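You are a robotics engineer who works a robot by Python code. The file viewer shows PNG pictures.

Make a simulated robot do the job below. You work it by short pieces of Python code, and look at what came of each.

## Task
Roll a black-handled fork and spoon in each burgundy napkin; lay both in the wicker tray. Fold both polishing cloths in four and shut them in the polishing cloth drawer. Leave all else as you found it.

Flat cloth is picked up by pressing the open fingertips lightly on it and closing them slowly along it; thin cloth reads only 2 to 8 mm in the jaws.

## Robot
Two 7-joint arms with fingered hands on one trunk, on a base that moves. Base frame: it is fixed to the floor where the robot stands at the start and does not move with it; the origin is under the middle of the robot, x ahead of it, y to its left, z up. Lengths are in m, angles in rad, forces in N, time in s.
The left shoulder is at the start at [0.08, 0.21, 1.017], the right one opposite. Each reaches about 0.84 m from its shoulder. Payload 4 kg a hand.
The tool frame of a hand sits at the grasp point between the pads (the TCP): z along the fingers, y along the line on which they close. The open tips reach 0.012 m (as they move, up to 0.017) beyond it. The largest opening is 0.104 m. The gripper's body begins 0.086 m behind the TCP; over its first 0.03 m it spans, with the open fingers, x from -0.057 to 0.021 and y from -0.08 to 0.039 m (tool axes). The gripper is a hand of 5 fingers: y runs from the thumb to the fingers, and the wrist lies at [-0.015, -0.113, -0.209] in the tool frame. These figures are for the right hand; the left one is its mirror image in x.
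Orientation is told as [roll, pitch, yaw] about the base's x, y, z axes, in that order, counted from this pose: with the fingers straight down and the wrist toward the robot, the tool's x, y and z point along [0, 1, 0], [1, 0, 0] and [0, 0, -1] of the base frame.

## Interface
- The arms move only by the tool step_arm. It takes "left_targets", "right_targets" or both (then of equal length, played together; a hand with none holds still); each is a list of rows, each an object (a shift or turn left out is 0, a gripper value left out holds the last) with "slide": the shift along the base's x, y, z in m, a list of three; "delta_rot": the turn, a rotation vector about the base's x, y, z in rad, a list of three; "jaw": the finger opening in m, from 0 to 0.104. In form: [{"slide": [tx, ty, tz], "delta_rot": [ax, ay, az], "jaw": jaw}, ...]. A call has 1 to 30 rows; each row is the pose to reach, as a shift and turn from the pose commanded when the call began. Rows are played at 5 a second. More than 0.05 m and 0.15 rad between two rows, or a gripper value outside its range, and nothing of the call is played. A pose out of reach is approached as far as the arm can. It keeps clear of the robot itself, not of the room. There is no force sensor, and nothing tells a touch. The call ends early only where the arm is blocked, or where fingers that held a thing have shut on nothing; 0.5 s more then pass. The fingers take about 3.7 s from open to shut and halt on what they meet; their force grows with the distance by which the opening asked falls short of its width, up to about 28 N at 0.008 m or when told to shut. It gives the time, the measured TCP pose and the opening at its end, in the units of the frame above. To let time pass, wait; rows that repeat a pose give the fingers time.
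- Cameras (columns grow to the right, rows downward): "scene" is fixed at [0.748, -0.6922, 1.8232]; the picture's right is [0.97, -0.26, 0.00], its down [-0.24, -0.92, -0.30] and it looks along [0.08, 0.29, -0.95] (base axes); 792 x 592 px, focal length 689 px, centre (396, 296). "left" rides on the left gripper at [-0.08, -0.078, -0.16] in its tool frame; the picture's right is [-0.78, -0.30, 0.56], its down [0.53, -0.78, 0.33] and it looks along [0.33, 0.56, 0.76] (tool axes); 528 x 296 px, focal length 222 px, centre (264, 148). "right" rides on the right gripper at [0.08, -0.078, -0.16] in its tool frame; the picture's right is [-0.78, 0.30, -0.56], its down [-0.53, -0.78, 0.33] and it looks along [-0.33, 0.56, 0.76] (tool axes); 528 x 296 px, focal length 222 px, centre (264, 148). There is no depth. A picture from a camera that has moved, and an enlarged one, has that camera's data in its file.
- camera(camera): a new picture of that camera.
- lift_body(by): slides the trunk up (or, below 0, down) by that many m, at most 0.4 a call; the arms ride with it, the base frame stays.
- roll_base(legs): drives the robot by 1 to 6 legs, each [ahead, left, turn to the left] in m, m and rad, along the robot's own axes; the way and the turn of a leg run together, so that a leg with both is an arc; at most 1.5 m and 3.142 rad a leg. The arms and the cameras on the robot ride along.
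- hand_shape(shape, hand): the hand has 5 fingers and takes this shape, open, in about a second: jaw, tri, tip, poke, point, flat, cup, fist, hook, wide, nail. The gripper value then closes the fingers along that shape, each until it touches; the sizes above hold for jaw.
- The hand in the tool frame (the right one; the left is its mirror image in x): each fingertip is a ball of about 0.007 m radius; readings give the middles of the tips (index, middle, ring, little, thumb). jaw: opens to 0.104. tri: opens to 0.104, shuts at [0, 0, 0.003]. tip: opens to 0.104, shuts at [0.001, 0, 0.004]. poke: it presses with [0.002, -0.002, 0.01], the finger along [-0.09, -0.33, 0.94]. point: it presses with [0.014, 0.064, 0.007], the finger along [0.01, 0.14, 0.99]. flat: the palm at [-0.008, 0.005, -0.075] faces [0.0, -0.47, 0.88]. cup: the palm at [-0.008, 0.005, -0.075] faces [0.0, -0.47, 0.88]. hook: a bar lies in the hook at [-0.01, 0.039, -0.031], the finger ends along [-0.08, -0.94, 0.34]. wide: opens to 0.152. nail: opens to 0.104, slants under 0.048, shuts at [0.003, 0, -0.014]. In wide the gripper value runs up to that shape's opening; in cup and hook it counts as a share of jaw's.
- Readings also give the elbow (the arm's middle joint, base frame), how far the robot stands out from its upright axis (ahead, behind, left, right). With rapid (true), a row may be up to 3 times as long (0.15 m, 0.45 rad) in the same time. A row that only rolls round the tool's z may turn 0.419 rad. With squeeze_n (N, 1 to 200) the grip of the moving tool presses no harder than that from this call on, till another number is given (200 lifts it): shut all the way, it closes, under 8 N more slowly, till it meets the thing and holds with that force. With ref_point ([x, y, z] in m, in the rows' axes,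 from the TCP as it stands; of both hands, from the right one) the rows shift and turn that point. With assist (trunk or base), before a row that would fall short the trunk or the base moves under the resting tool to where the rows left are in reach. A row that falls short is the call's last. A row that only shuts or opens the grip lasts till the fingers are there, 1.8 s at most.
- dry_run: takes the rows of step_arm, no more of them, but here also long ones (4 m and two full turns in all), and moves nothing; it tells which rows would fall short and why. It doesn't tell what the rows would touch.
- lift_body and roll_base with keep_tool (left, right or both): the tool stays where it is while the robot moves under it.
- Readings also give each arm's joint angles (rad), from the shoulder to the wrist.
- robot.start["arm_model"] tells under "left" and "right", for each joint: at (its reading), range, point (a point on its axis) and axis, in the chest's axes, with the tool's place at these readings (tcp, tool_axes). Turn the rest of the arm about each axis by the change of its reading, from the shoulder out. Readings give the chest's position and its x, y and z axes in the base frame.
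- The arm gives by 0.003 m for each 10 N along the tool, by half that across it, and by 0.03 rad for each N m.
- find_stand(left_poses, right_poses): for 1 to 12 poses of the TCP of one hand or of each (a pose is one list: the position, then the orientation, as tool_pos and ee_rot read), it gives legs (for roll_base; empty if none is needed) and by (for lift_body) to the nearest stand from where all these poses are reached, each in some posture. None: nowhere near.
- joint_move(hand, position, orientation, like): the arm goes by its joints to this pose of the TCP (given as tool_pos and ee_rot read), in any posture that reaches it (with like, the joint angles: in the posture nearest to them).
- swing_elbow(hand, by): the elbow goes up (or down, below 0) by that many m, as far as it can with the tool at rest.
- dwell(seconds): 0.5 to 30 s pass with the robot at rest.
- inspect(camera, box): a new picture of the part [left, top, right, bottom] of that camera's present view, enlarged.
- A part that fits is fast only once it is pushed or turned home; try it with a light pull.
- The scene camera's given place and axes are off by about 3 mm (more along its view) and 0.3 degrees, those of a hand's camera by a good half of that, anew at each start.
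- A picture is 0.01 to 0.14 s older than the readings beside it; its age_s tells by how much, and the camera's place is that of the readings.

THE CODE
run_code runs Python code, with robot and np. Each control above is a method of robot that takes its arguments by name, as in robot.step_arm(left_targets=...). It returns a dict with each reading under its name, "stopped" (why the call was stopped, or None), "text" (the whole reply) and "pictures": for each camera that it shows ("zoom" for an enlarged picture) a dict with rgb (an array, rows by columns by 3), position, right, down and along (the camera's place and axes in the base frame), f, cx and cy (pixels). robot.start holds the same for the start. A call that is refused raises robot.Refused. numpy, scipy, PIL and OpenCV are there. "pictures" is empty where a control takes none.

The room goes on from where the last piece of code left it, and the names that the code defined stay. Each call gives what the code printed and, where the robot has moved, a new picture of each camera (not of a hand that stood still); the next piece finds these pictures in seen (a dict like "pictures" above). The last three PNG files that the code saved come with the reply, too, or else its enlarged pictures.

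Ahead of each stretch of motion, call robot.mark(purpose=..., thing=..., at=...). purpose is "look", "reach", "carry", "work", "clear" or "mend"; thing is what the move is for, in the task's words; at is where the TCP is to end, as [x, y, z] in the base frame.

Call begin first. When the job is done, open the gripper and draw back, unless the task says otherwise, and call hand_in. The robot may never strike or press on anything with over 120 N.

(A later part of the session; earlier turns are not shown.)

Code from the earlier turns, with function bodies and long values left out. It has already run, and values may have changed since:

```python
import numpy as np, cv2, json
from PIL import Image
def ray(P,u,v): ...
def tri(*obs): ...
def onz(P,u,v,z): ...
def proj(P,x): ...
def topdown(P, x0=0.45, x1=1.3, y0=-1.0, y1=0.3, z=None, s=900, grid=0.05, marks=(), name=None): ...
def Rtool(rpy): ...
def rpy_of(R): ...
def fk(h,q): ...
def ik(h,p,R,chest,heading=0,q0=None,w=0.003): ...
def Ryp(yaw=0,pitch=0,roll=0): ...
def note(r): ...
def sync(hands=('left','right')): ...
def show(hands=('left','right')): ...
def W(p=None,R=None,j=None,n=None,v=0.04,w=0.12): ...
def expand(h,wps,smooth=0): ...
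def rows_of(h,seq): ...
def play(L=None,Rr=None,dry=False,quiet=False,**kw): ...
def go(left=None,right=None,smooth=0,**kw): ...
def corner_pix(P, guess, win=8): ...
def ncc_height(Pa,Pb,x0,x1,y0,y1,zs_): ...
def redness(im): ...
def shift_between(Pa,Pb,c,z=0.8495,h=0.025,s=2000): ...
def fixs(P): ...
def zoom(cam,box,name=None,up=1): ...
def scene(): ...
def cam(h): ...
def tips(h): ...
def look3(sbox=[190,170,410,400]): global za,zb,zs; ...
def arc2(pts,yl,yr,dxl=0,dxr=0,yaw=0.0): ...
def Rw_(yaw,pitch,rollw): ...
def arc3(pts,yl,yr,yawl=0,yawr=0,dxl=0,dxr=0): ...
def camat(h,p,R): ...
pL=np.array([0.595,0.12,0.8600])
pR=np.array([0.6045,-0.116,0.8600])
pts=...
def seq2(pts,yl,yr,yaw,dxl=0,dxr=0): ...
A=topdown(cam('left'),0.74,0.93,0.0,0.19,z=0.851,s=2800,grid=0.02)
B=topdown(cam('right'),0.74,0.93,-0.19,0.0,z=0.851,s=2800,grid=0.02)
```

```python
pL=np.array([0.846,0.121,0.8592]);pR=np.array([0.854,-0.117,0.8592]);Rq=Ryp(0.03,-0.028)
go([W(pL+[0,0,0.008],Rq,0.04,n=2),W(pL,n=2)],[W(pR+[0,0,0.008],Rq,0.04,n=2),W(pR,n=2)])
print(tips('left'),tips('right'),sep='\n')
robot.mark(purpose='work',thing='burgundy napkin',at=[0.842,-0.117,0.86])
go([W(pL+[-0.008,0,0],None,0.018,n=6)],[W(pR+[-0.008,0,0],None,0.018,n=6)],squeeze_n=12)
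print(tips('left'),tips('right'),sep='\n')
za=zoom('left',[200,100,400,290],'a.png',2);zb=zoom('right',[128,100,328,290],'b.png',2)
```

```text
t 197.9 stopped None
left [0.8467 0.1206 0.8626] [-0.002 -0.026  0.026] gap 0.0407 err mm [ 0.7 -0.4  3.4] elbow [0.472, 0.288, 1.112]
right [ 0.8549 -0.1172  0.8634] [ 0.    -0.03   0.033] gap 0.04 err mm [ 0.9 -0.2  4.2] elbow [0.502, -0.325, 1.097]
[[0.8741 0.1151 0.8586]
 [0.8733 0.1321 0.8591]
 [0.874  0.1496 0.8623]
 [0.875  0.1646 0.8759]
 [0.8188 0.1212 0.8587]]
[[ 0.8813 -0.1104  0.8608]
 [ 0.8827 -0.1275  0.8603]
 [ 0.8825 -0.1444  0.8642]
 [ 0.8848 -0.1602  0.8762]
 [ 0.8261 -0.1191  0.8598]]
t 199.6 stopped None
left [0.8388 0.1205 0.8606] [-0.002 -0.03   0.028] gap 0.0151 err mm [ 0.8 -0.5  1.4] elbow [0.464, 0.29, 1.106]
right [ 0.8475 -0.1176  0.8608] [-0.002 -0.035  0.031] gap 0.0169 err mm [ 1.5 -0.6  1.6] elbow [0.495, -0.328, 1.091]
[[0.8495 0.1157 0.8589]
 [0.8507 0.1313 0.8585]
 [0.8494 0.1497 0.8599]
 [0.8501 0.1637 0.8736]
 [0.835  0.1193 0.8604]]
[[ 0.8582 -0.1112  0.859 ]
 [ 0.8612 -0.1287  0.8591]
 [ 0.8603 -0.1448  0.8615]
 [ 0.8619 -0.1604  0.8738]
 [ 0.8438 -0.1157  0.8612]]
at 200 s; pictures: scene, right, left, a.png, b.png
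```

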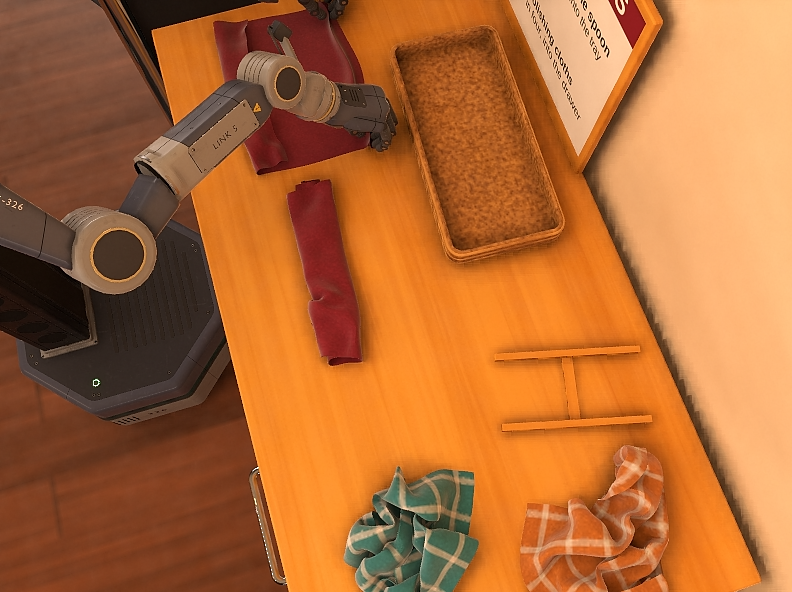

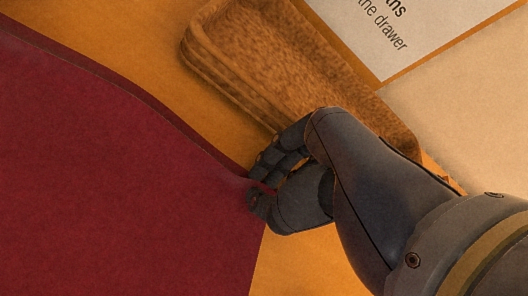

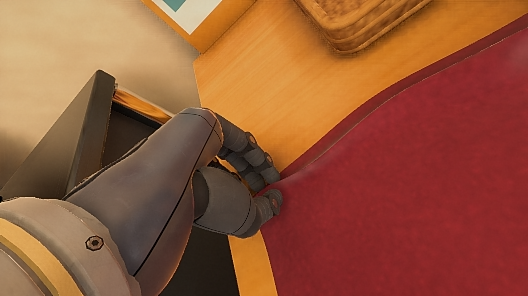

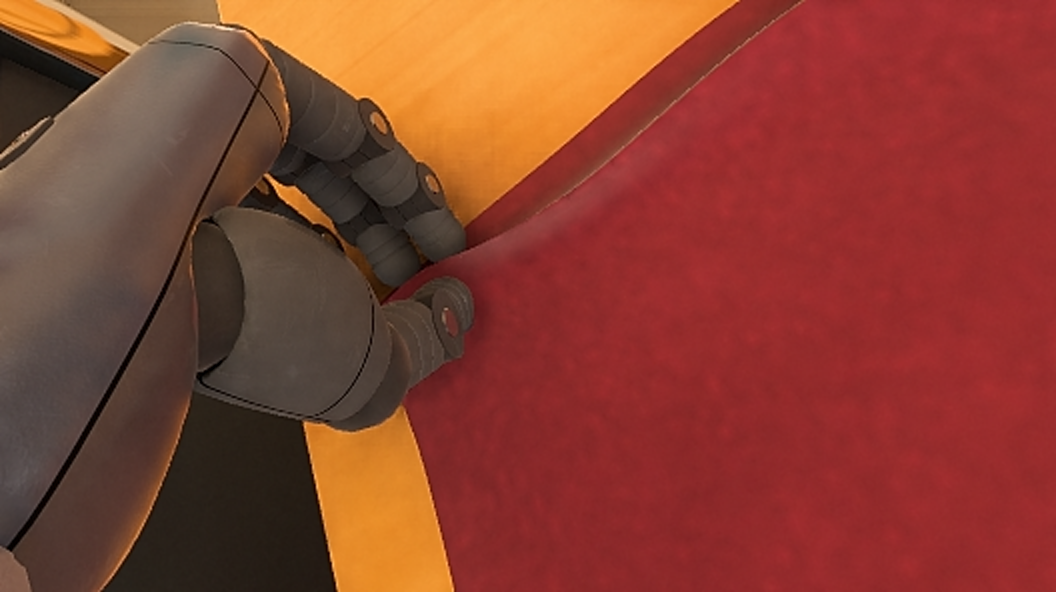

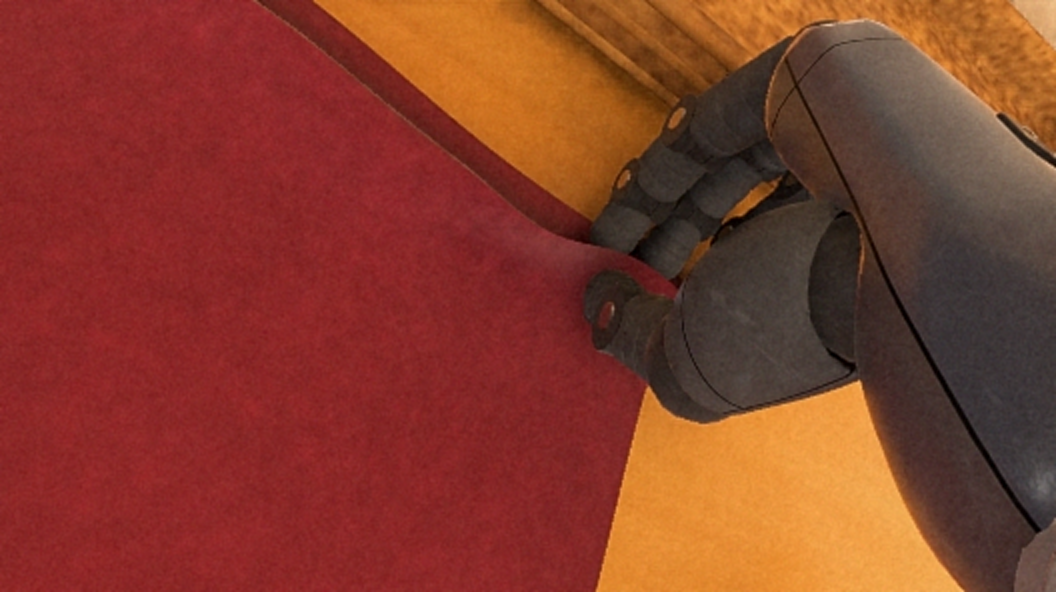

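```python
go([W(pL+[-0.010,0,0.0005],Ryp(0.03,-0.02),0.0,n=5),W(n=1)],[W(pR+[-0.010,0,0.0005],Ryp(0.03,-0.02),0.0,n=5),W(n=1)],squeeze_n=12)
ptsA=[(0.834,0.876,-0.05,2),(0.822,0.912,-0.1,2),(0.79,0.955,-0.15,2),(0.745,0.982,-0.2,2),(0.695,0.988,-0.25,2)]
ptsB=[(0.645,0.972,-0.25,2),(0.605,0.94,-0.22,2),(0.578,0.90,-0.18,2),(0.568,0.878,-0.15,2)]
go(*arc3(ptsA+ptsB,0.122,-0.119,0.03,0.03,0.0,0.008),dry=True)
robot.mark(purpose='work',thing='burgundy napkin',at=[0.576,-0.119,0.878])
go(*arc3(ptsA,0.122,-0.119,0.03,0.03,0.0,0.008),smooth=1)
za=zoom('left',[230,20,528,260],'a.png',2);zb=zoom('right',[0,20,298,260],'b.png',2);zs=zoom('scene',[160,0,400,200],'c.png')
```

```text
t 201.8 stopped None
left [0.8372 0.1213 0.8621] [-0.002 -0.024  0.028] gap 0.0034 err mm [1.2 0.3 2.4] elbow [0.463, 0.291, 1.107]
right [ 0.8457 -0.1168  0.8616] [ 0.002 -0.031  0.033] gap 0.0086 err mm [1.7 0.2 1.9] elbow [0.494, -0.329, 1.091]
every row is in reach
left fingertips at the last pose, as now bent (base frame): [[0.577, 0.116, 0.875], [0.575, 0.133, 0.877], [0.571, 0.15, 0.877], [0.571, 0.164, 0.89], [0.564, 0.122, 0.876]]
right fingertips at the last pose, as now bent (base frame): [[0.587, -0.114, 0.876], [0.587, -0.13, 0.876], [0.583, -0.146, 0.878], [0.584, -0.162, 0.89], [0.572, -0.119, 0.876]]
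t 205.2 stopped None
left [0.6949 0.1222 0.9877] [ 0.    -0.246  0.03 ] gap 0.0027 err mm [-0.1  0.2 -0.3] elbow [0.323, 0.327, 1.068]
right [ 0.7038 -0.1195  0.9878] [ 0.   -0.25  0.03] gap 0.0086 err mm [ 0.8 -0.5 -0.2] elbow [0.369, -0.352, 1.038]
at 205 s; pictures: scene, right, left, a.png, b.png, c.png
```

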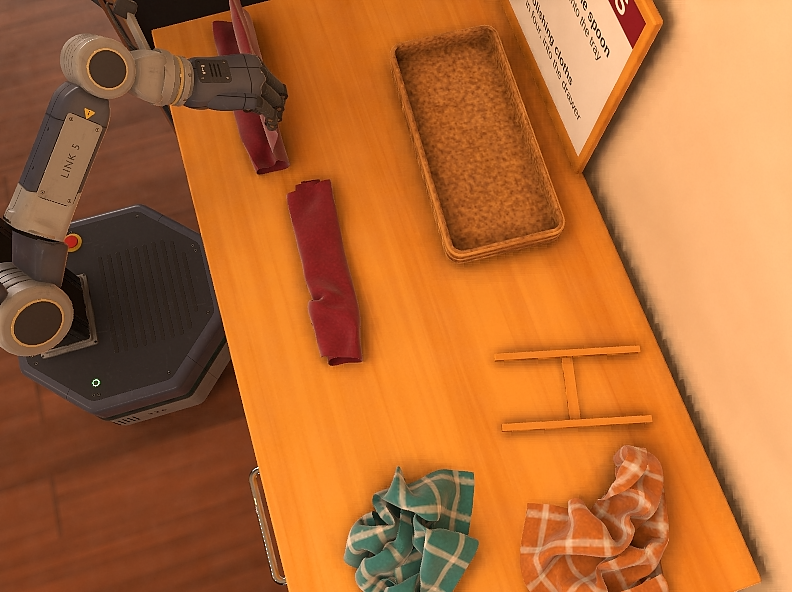

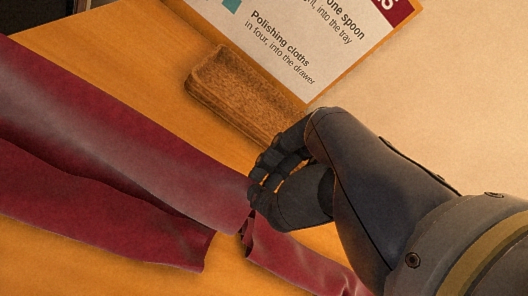

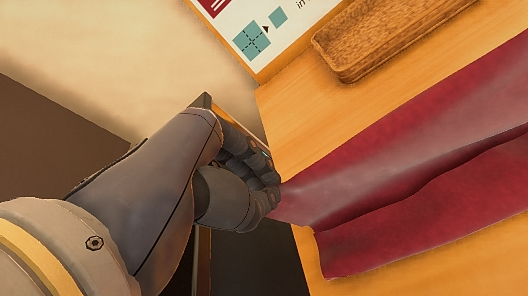

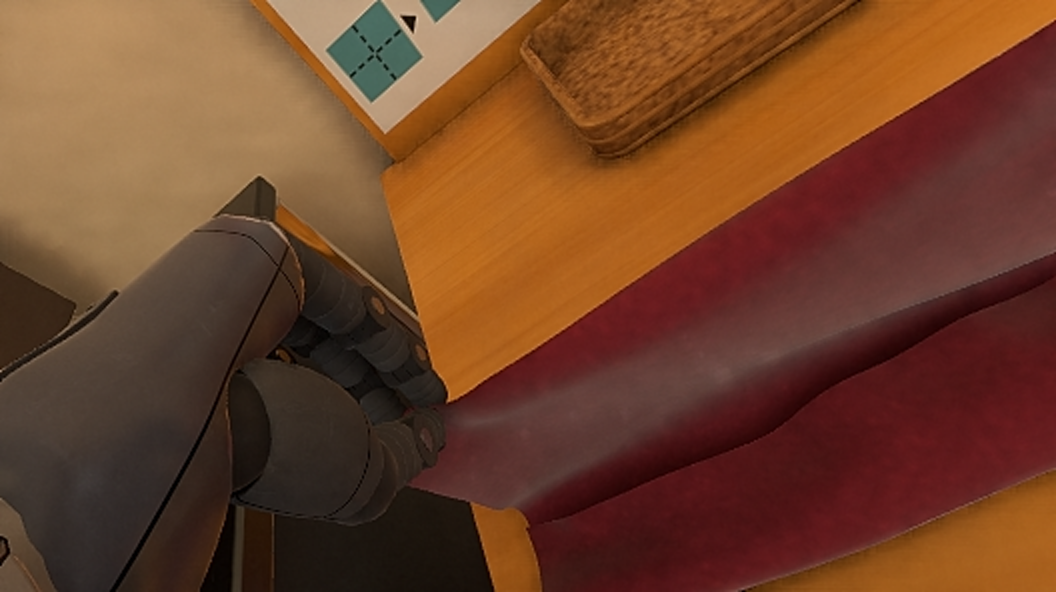

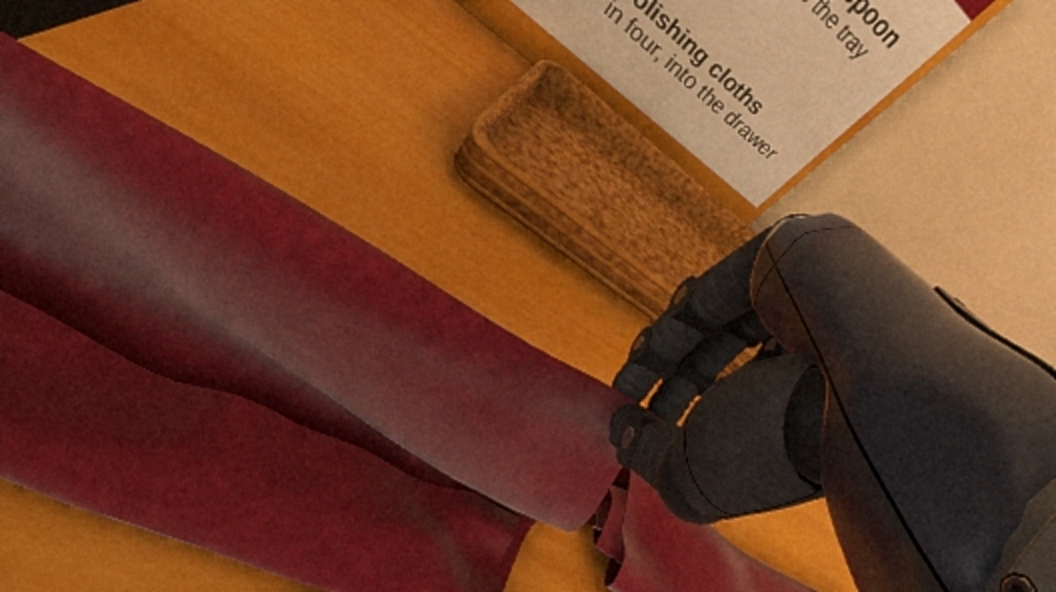

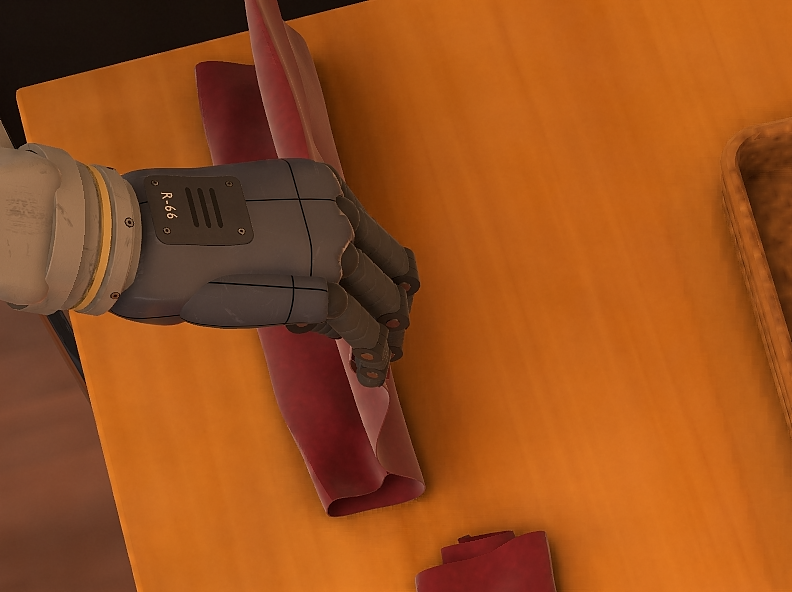

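```python
go(*arc3(ptsB,0.122,-0.119,0.03,0.03,0.0,0.008),smooth=1)
za=zoom('left',[230,20,528,260],'a.png',2);zb=zoom('right',[0,20,298,260],'b.png',2);zs=zoom('scene',[160,0,400,200])
topdown(zs,0.52,0.78,-0.2,0.2,z=0.862,s=2400,grid=0.02,name='c.png');
```

```text
t 207.3 stopped None
left [0.5672 0.1219 0.8776] [ 0.002 -0.147  0.03 ] gap 0.0025 err mm [-0.8 -0.1 -0.4] elbow [0.304, 0.4, 1.136]
right [ 0.5768 -0.1196  0.8776] [-0.003 -0.152  0.026] gap 0.0086 err mm [ 0.8 -0.6 -0.4] elbow [0.35, -0.428, 1.072]
at 207 s; pictures: scene, right, left, a.png, b.png, c.png
```

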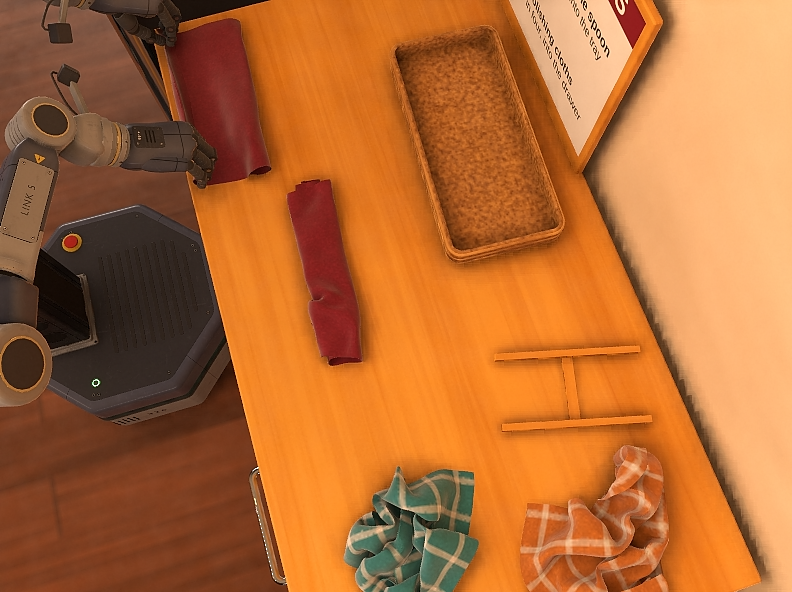

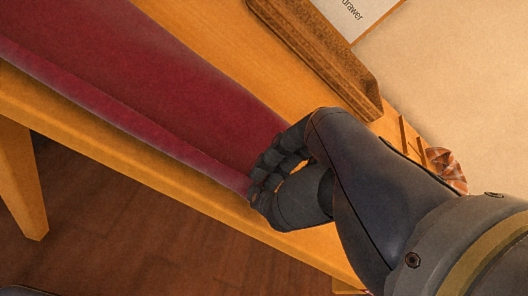

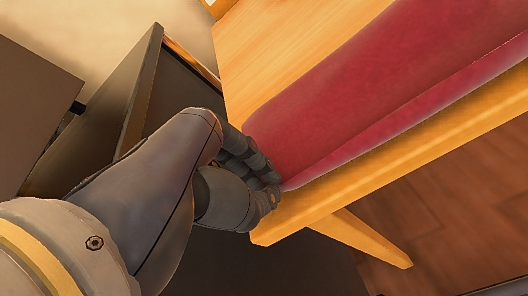

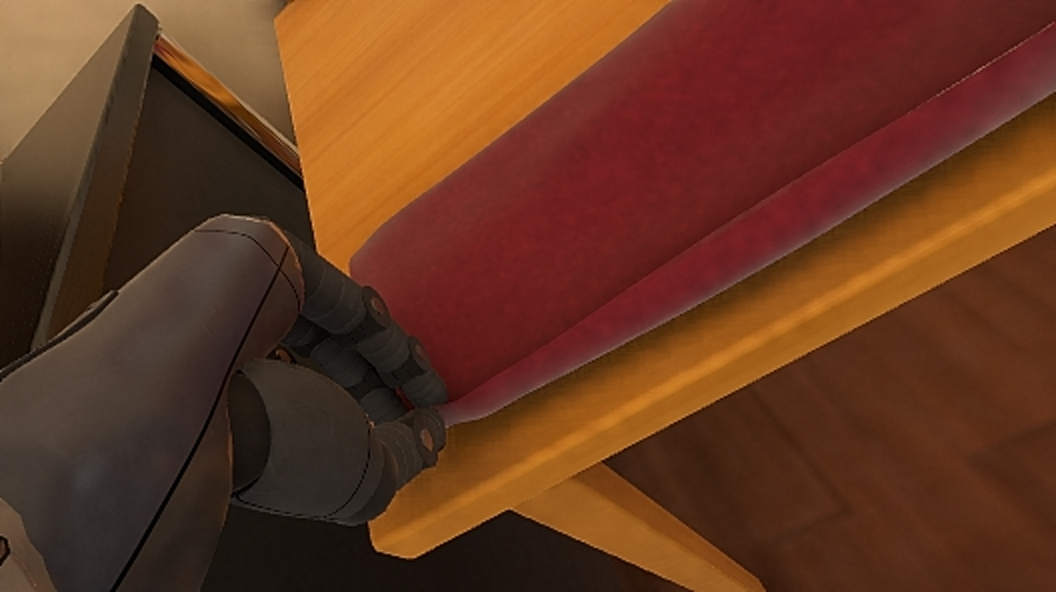

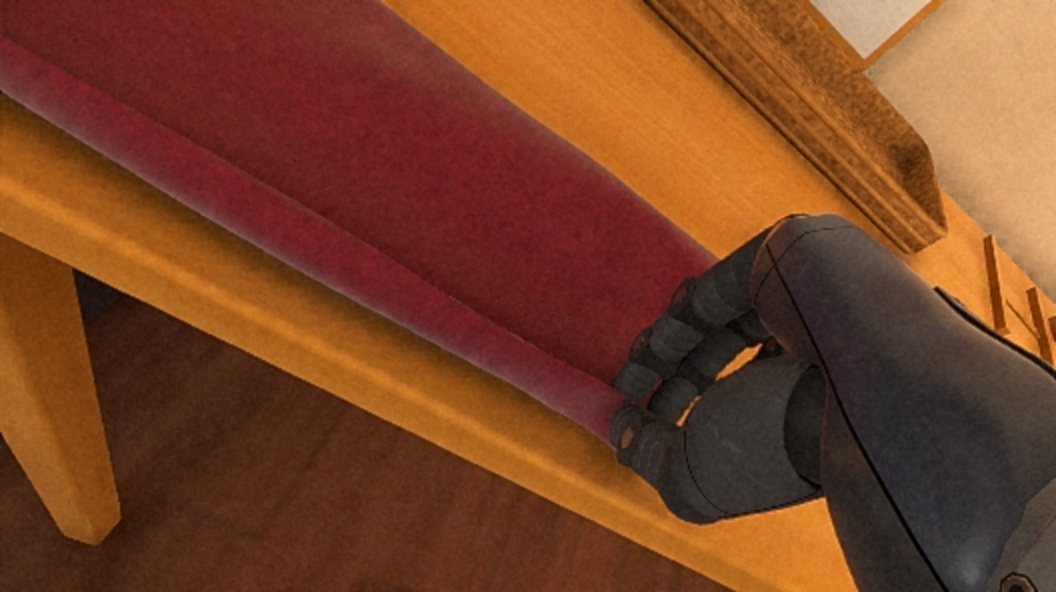

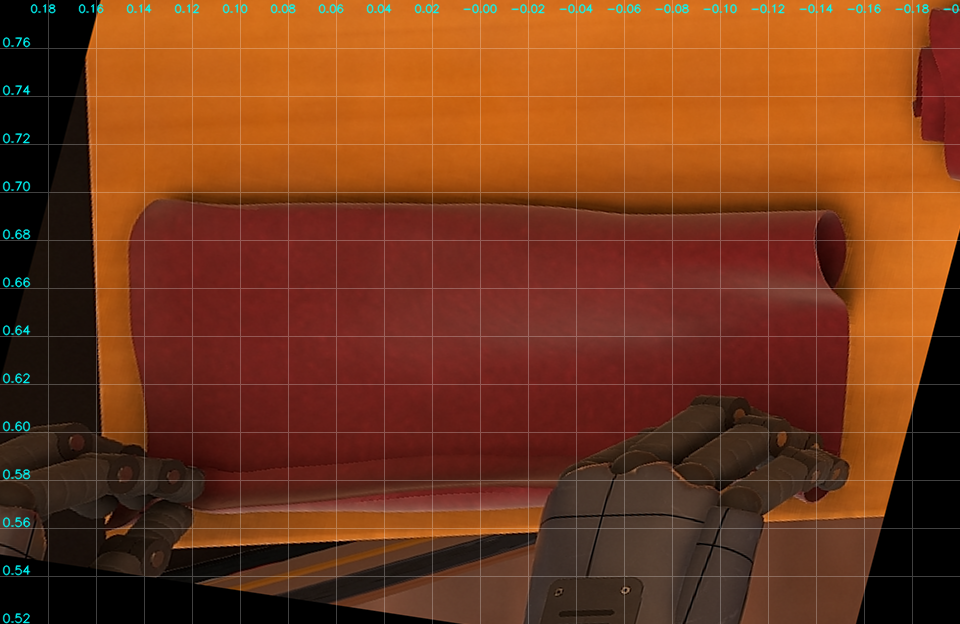

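```python
robot.mark(purpose='reach',thing='burgundy napkin with fork and spoon',at=[0.672,-0.121,0.866])
go(*seq2([(0.562,0.876,-0.1,0.012,2),(0.556,0.879,-0.05,0.035,4),(0.556,0.915,-0.03,0.04,2),(0.63,0.925,0,0.052,3),(0.672,0.90,0,0.052,2)],0.117,-0.121,0.0,0.0,0.002),smooth=1)
za=zoom('left',[230,20,528,296],'a.png',2);zb=zoom('right',[0,20,298,296],'b.png',2);zs=zoom('scene',[160,0,400,200])
topdown(zs,0.50,0.78,-0.2,0.2,z=0.862,s=2400,grid=0.02,name='c.png');
```

```text
t 211.1 stopped None
left [0.6728 0.1167 0.8996] [0.002 0.002 0.002] gap 0.0508 err mm [ 0.8 -0.3 -0.4] elbow [0.391, 0.38, 1.137]
right [ 0.6748 -0.1213  0.8989] [ 0.    -0.002  0.002] gap 0.0499 err mm [ 0.8 -0.3 -1.1] elbow [0.368, -0.359, 1.04]
at 211 s; pictures: scene, right, left, a.png, b.png, c.png
```

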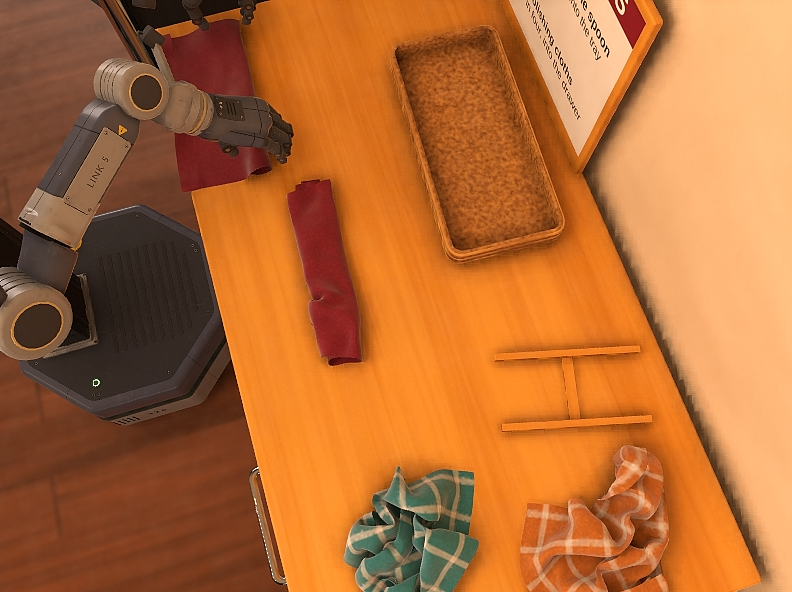

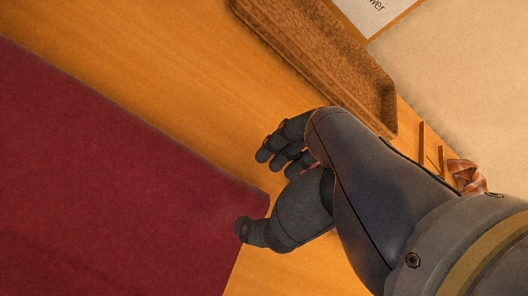

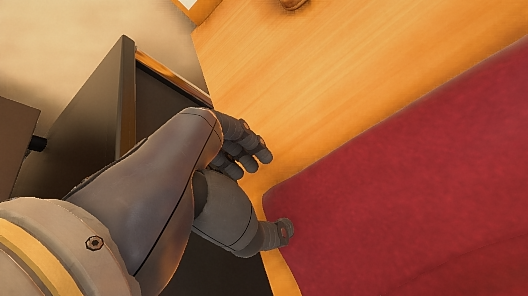

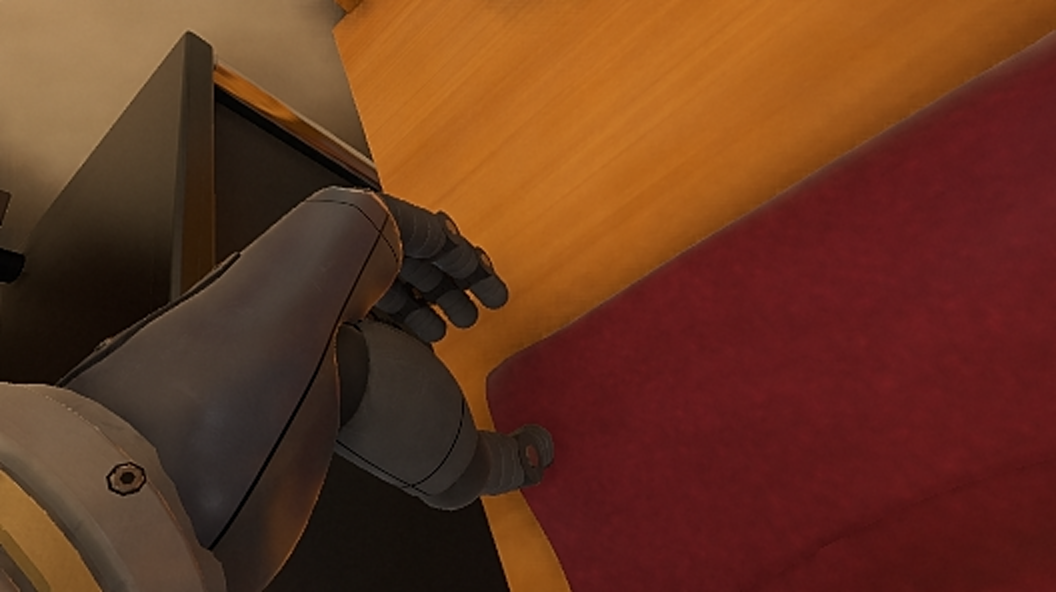

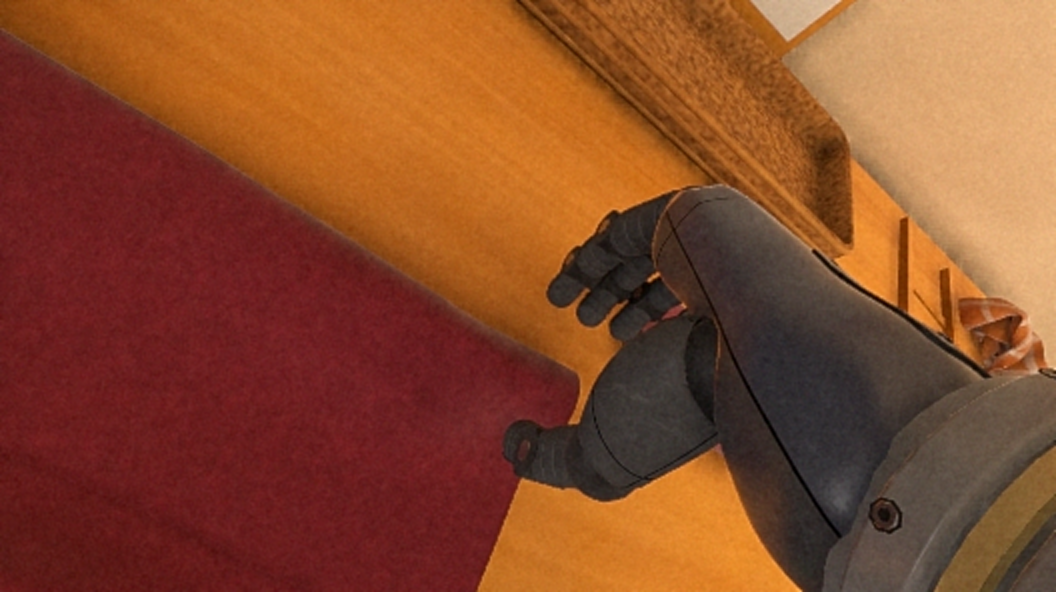

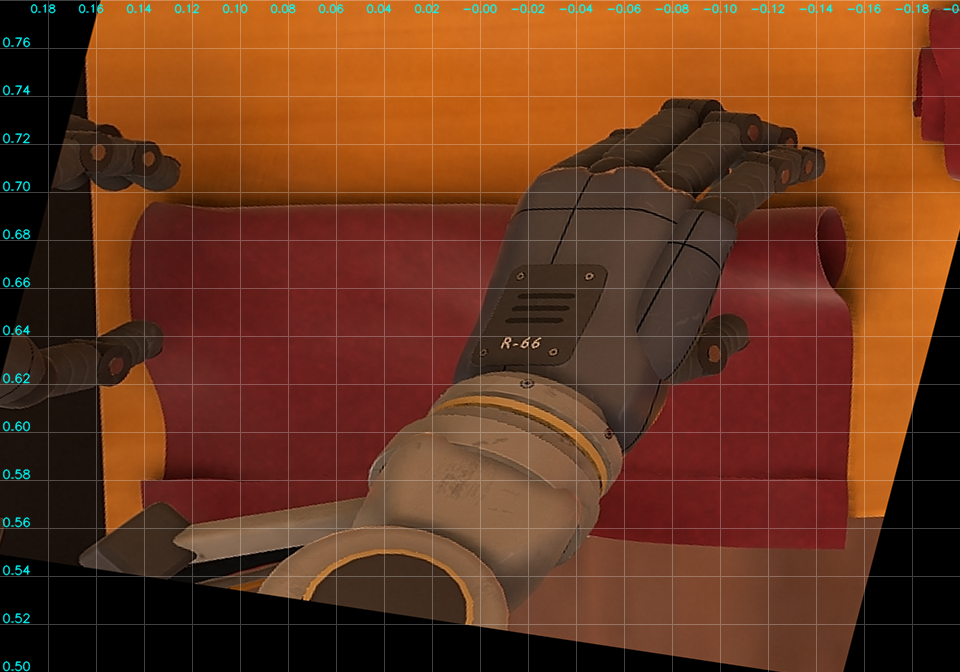

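```python
pL=np.array([0.675,0.113,0.8655]);pR=np.array([0.673,-0.121,0.8655])
robot.mark(purpose='work',thing='burgundy napkin with fork and spoon',at=[0.675,-0.121,0.865])
go([W(pL,n=3),W(pL+[-0.003,0,0],None,0.0,n=10),W(n=2)],[W(pR,n=3),W(pR+[-0.003,0,0],None,0.0,n=10),W(n=2)],squeeze_n=12)
print(tips('left'),tips('right'),sep='\n')
robot.mark(purpose='work',thing='burgundy napkin with fork and spoon',at=[0.79,-0.123,1.0])
go(*arc3([(0.671,0.89,0,2),(0.68,0.935,0.03,2),(0.72,0.985,0.08,3),(0.79,1.005,0.12,3)],0.115,-0.123),smooth=1)
za=zoom('left',[230,20,528,296],'a.png',2);zb=zoom('right',[0,20,298,296],'b.png',2);zs=zoom('scene',[200,0,440,200],'c.png')
```

```text
t 215.7 stopped None
left [0.6733 0.1124 0.8649] [0.002 0.    0.   ] gap 0.0083 err mm [ 1.3 -0.6 -0.6] elbow [0.389, 0.371, 1.125]
right [ 0.6717 -0.1217  0.8646] [ 0.    -0.002  0.002] gap 0.0124 err mm [ 1.7 -0.7 -0.9] elbow [0.353, -0.356, 1.036]
[[0.6836 0.1063 0.8612]
 [0.6837 0.1233 0.862 ]
 [0.6802 0.1392 0.8646]
 [0.6827 0.1561 0.8775]
 [0.6704 0.1112 0.8648]]
[[ 0.6837 -0.1156  0.8618]
 [ 0.6848 -0.1325  0.8616]
 [ 0.6819 -0.1498  0.8652]
 [ 0.6823 -0.1639  0.8763]
 [ 0.6684 -0.1212  0.8649]]
t 218.5 stopped None
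left [0.7903 0.115  1.0047] [0.    0.117 0.002] gap 0.0036 err mm [ 0.3  0.  -0.3] elbow [0.497, 0.352, 1.208]
right [ 0.7907 -0.1236  1.0041] [-0.002  0.117 -0.005] gap 0.0094 err mm [ 0.7 -0.6 -0.9] elbow [0.516, -0.352, 1.12]
at 220 s; pictures: scene, right, left, a.png, b.png, c.png
```

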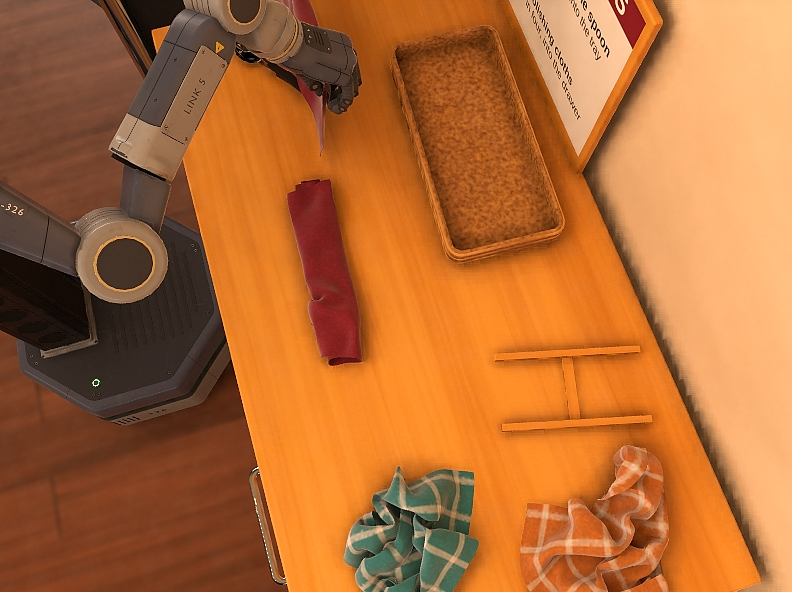

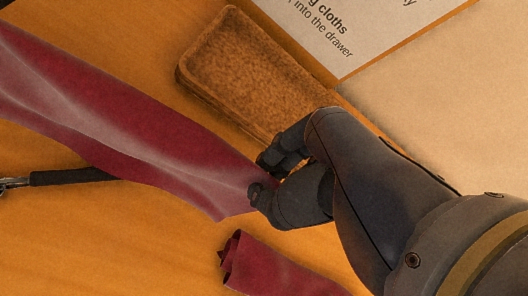

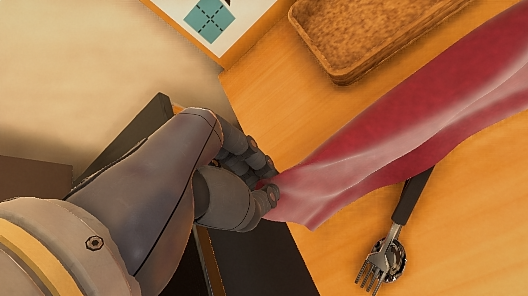

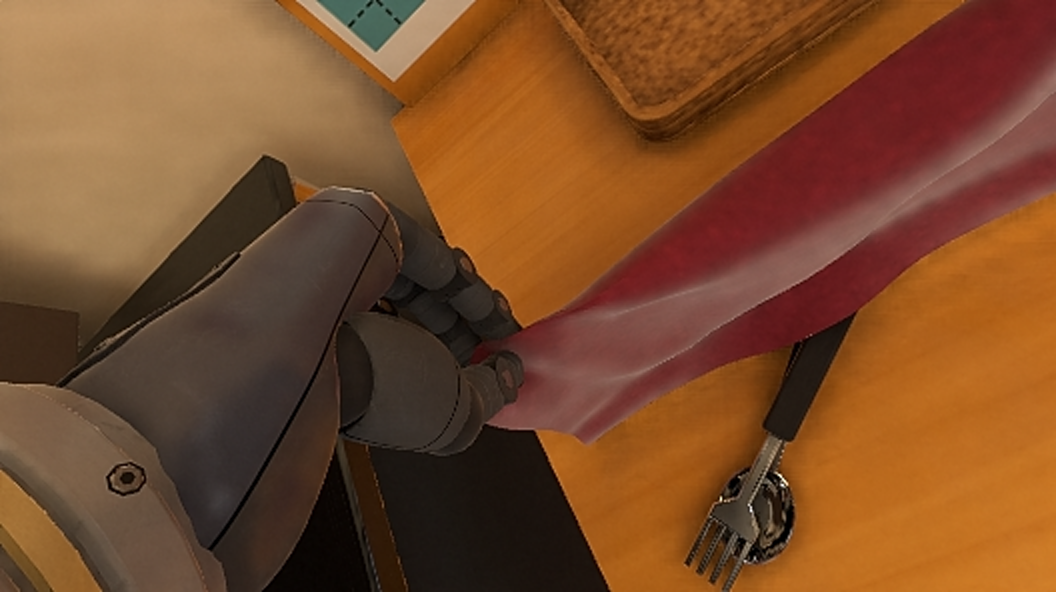

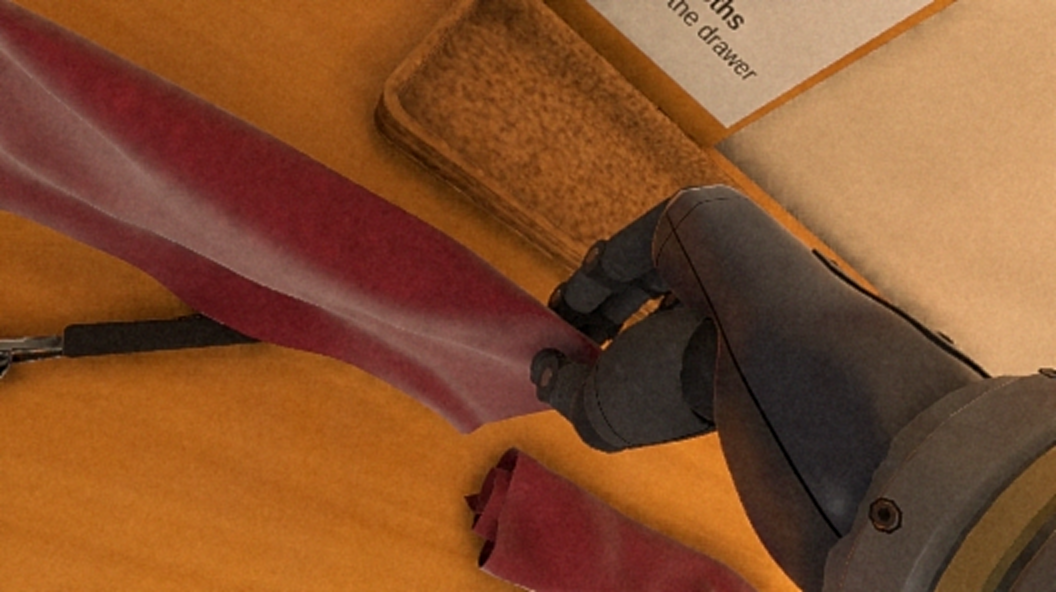

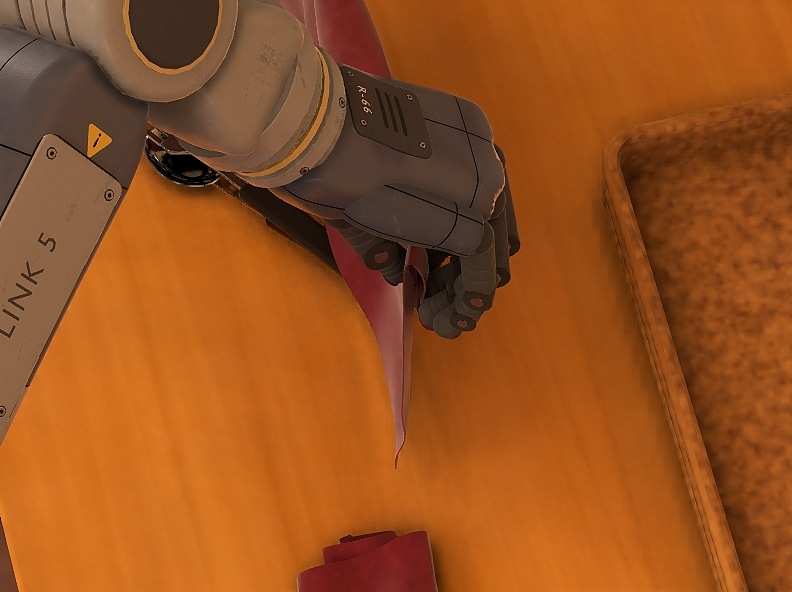

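```python
R_=cam('right');L_=cam('left');S_=scene()
print('rim near-left',tri((za,650/2,116/2),(zb,390/2,92/2)),tri((zs,617,137),(za,650/2,116/2)))
print('fork handle front',tri((za,779/2,433/2),(zb,65/2,341/2)),onz(za,779/2,433/2,0.868))
print('tines',onz(za,705/2,578/2,0.864),'bowl',onz(za,765/2,520/2,0.858),'handle vis end',onz(za,835/2,325/2,0.868),onz(zb,250/2,330/2,0.868),onz(zs,338,272,0.86))
print('tail right corner',tri((zb,468/2,433/2),(zs,397,468)))
print('tail left corner ray',[onz(za,590/2,442/2,z).round(3) for z in(0.86,0.88,0.9)])
zd=zoom('left',[340,130,450,296],'a.png',2)
ze=zoom('scene',[230,0,370,170],'b.png')
```

```text
rim near-left (array([0.9226, 0.003 , 0.8946]), [0.0041, 0.0041]) (array([0.9279, 0.0034, 0.8839]), [0.0028, 0.0028])
fork handle front (array([0.7275, 0.0454, 0.868 ]), [0.001, 0.001]) [0.72643818 0.04536586 0.868     ]
tines [0.67772109 0.11764422 0.864     ] bowl [0.69175474 0.07579193 0.858     ] handle vis end [ 0.7616334  -0.00743735  0.868     ] [ 0.76747357 -0.0132827   0.868     ] [ 0.7654886  -0.02226044  0.86      ]
tail right corner (array([ 0.7697, -0.1507,  0.8663]), [0.0, 0.0])
tail left corner ray [array([0.764, 0.145, 0.86 ]), array([0.762, 0.138, 0.88 ]), array([0.76 , 0.131, 0.9  ])]
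at 220 s; pictures: a.png, b.png
```

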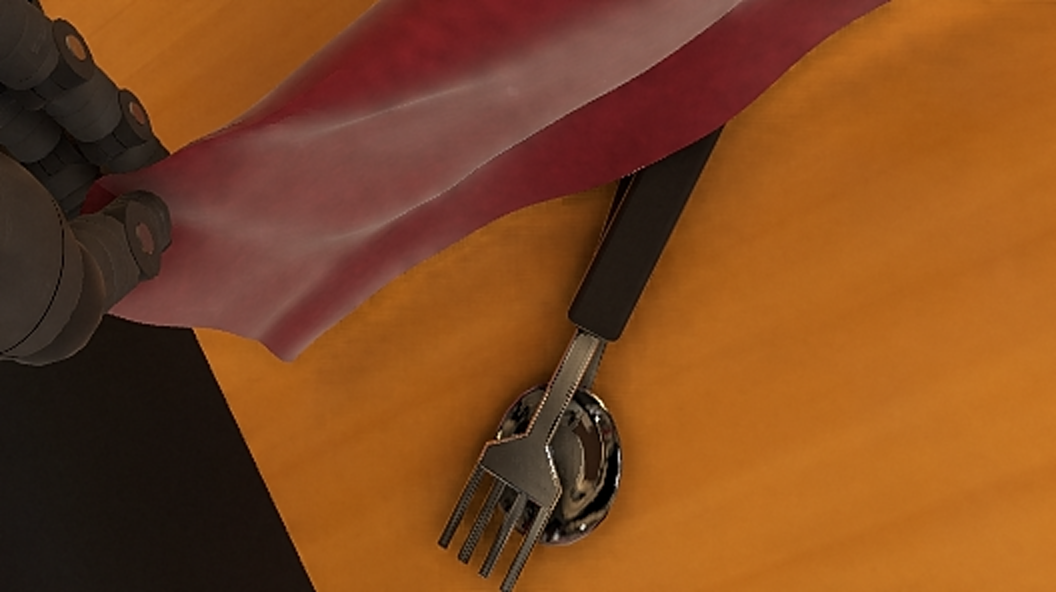

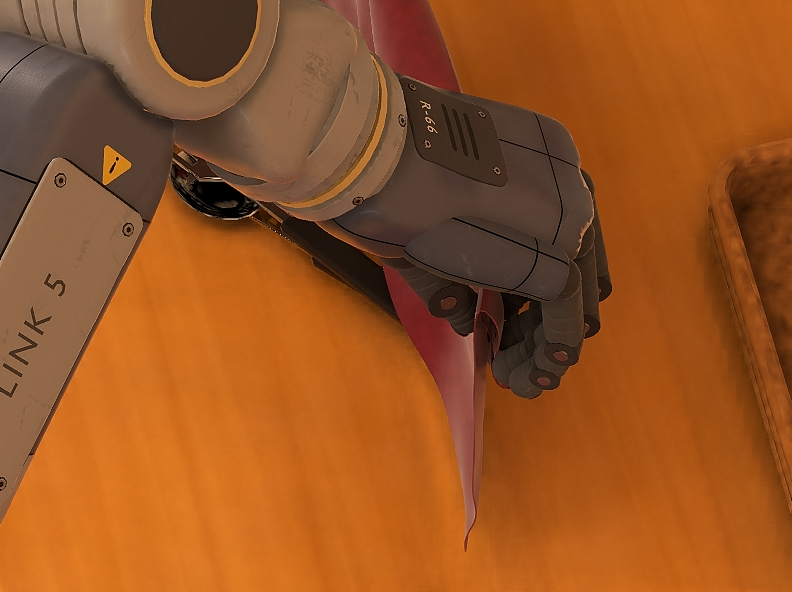

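```python
show()
```

```text
t 218.5 stopped None
left [0.7903 0.115  1.0047] [0.    0.117 0.002] gap 0.0036 err mm [ 0.3  0.  -0.3] elbow [0.497, 0.352, 1.208]
right [ 0.7907 -0.1236  1.0041] [-0.002  0.117 -0.005] gap 0.0094 err mm [ 0.7 -0.6 -0.9] elbow [0.516, -0.352, 1.12]
at 220 s; pictures: none, as the robot has not moved
```

```python
S=scene();Image.fromarray(S['rgb']).resize((1188,888),Image.BICUBIC).save('s.png')
Lc=cam('left');Rc=cam('right')
Image.fromarray(np.vstack([Lc['rgb'],Rc['rgb']])).resize((1056,1184),Image.BICUBIC).save('h.png')
zs=zoom('scene',[170,0,470,260],'c.png')
show()
```

```text
t 218.5 stopped None
left [0.7903 0.115  1.0047] [0.    0.117 0.002] gap 0.0036 err mm [ 0.3  0.  -0.3] elbow [0.497, 0.352, 1.208]
right [ 0.7907 -0.1236  1.0041] [-0.002  0.117 -0.005] gap 0.0094 err mm [ 0.7 -0.6 -0.9] elbow [0.516, -0.352, 1.12]
at 220 s; pictures: s.png, h.png, c.png
```

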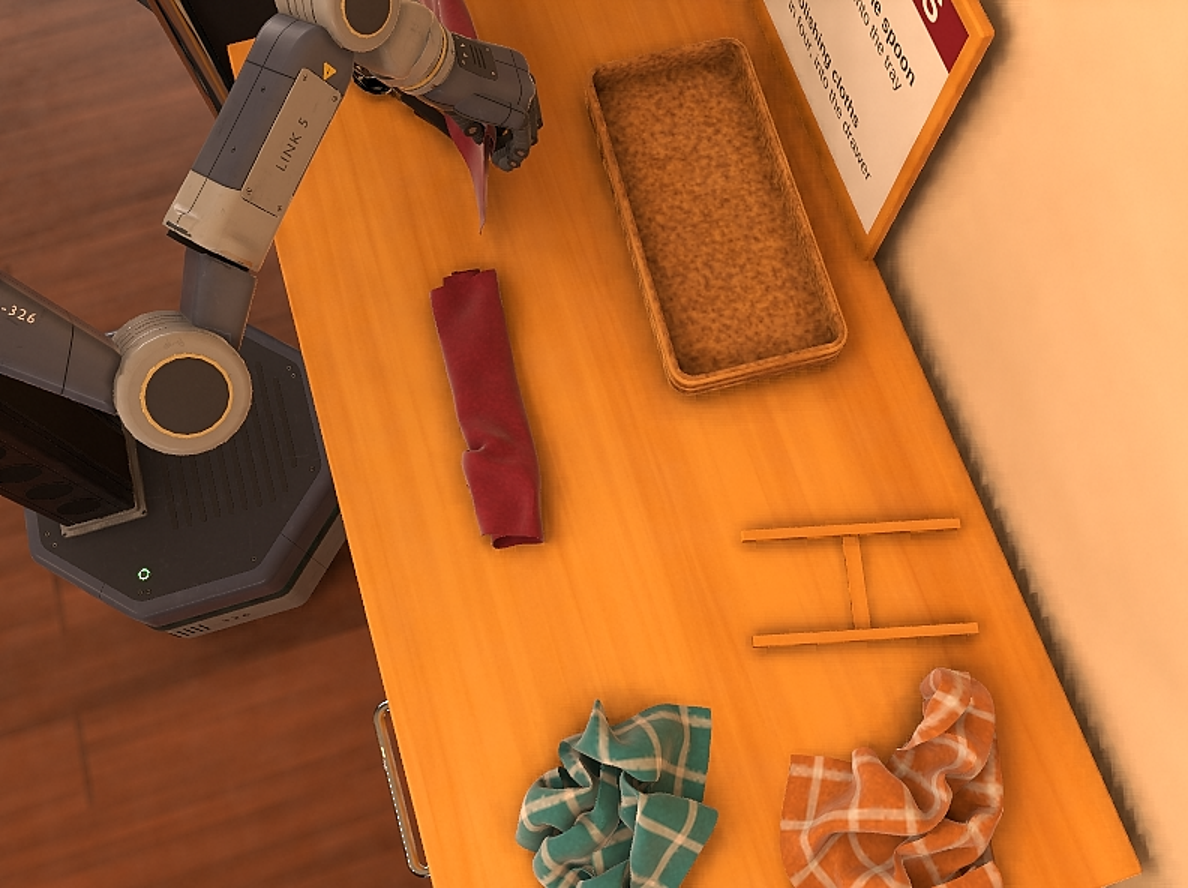

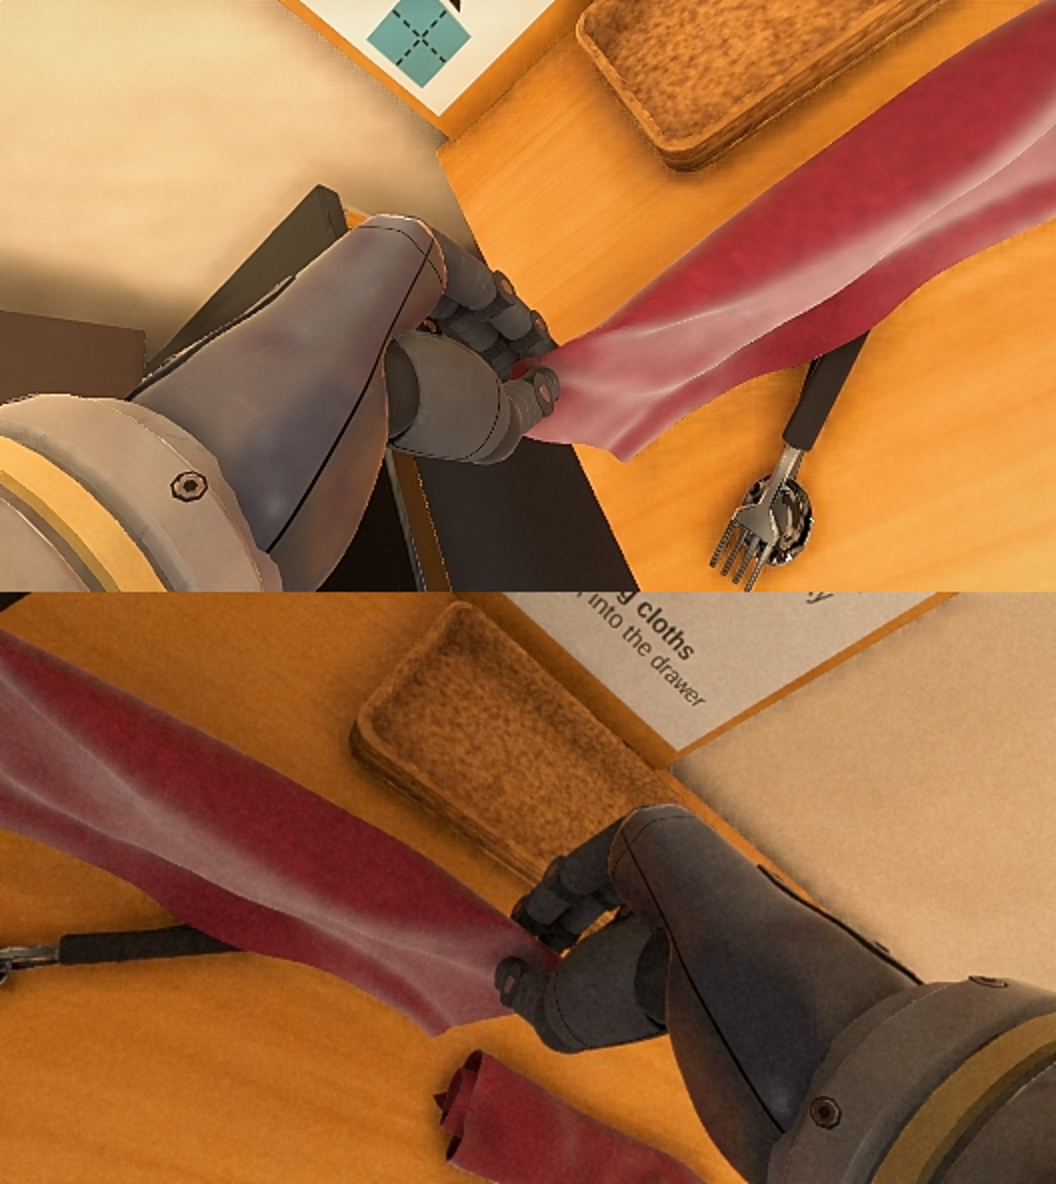

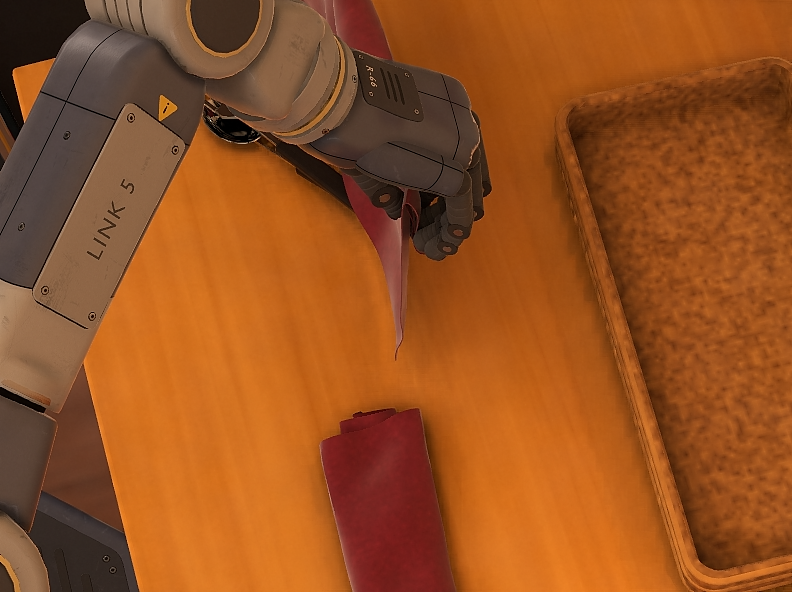

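```python
zs=zoom('scene',[270,65,400,165],'c.png')
za=zoom('left',[230,60,400,250],'a.png',2)
zb=zoom('right',[150,130,320,250],'b.png',2)
```

```text
at 220 s; pictures: c.png, a.png, b.png
```

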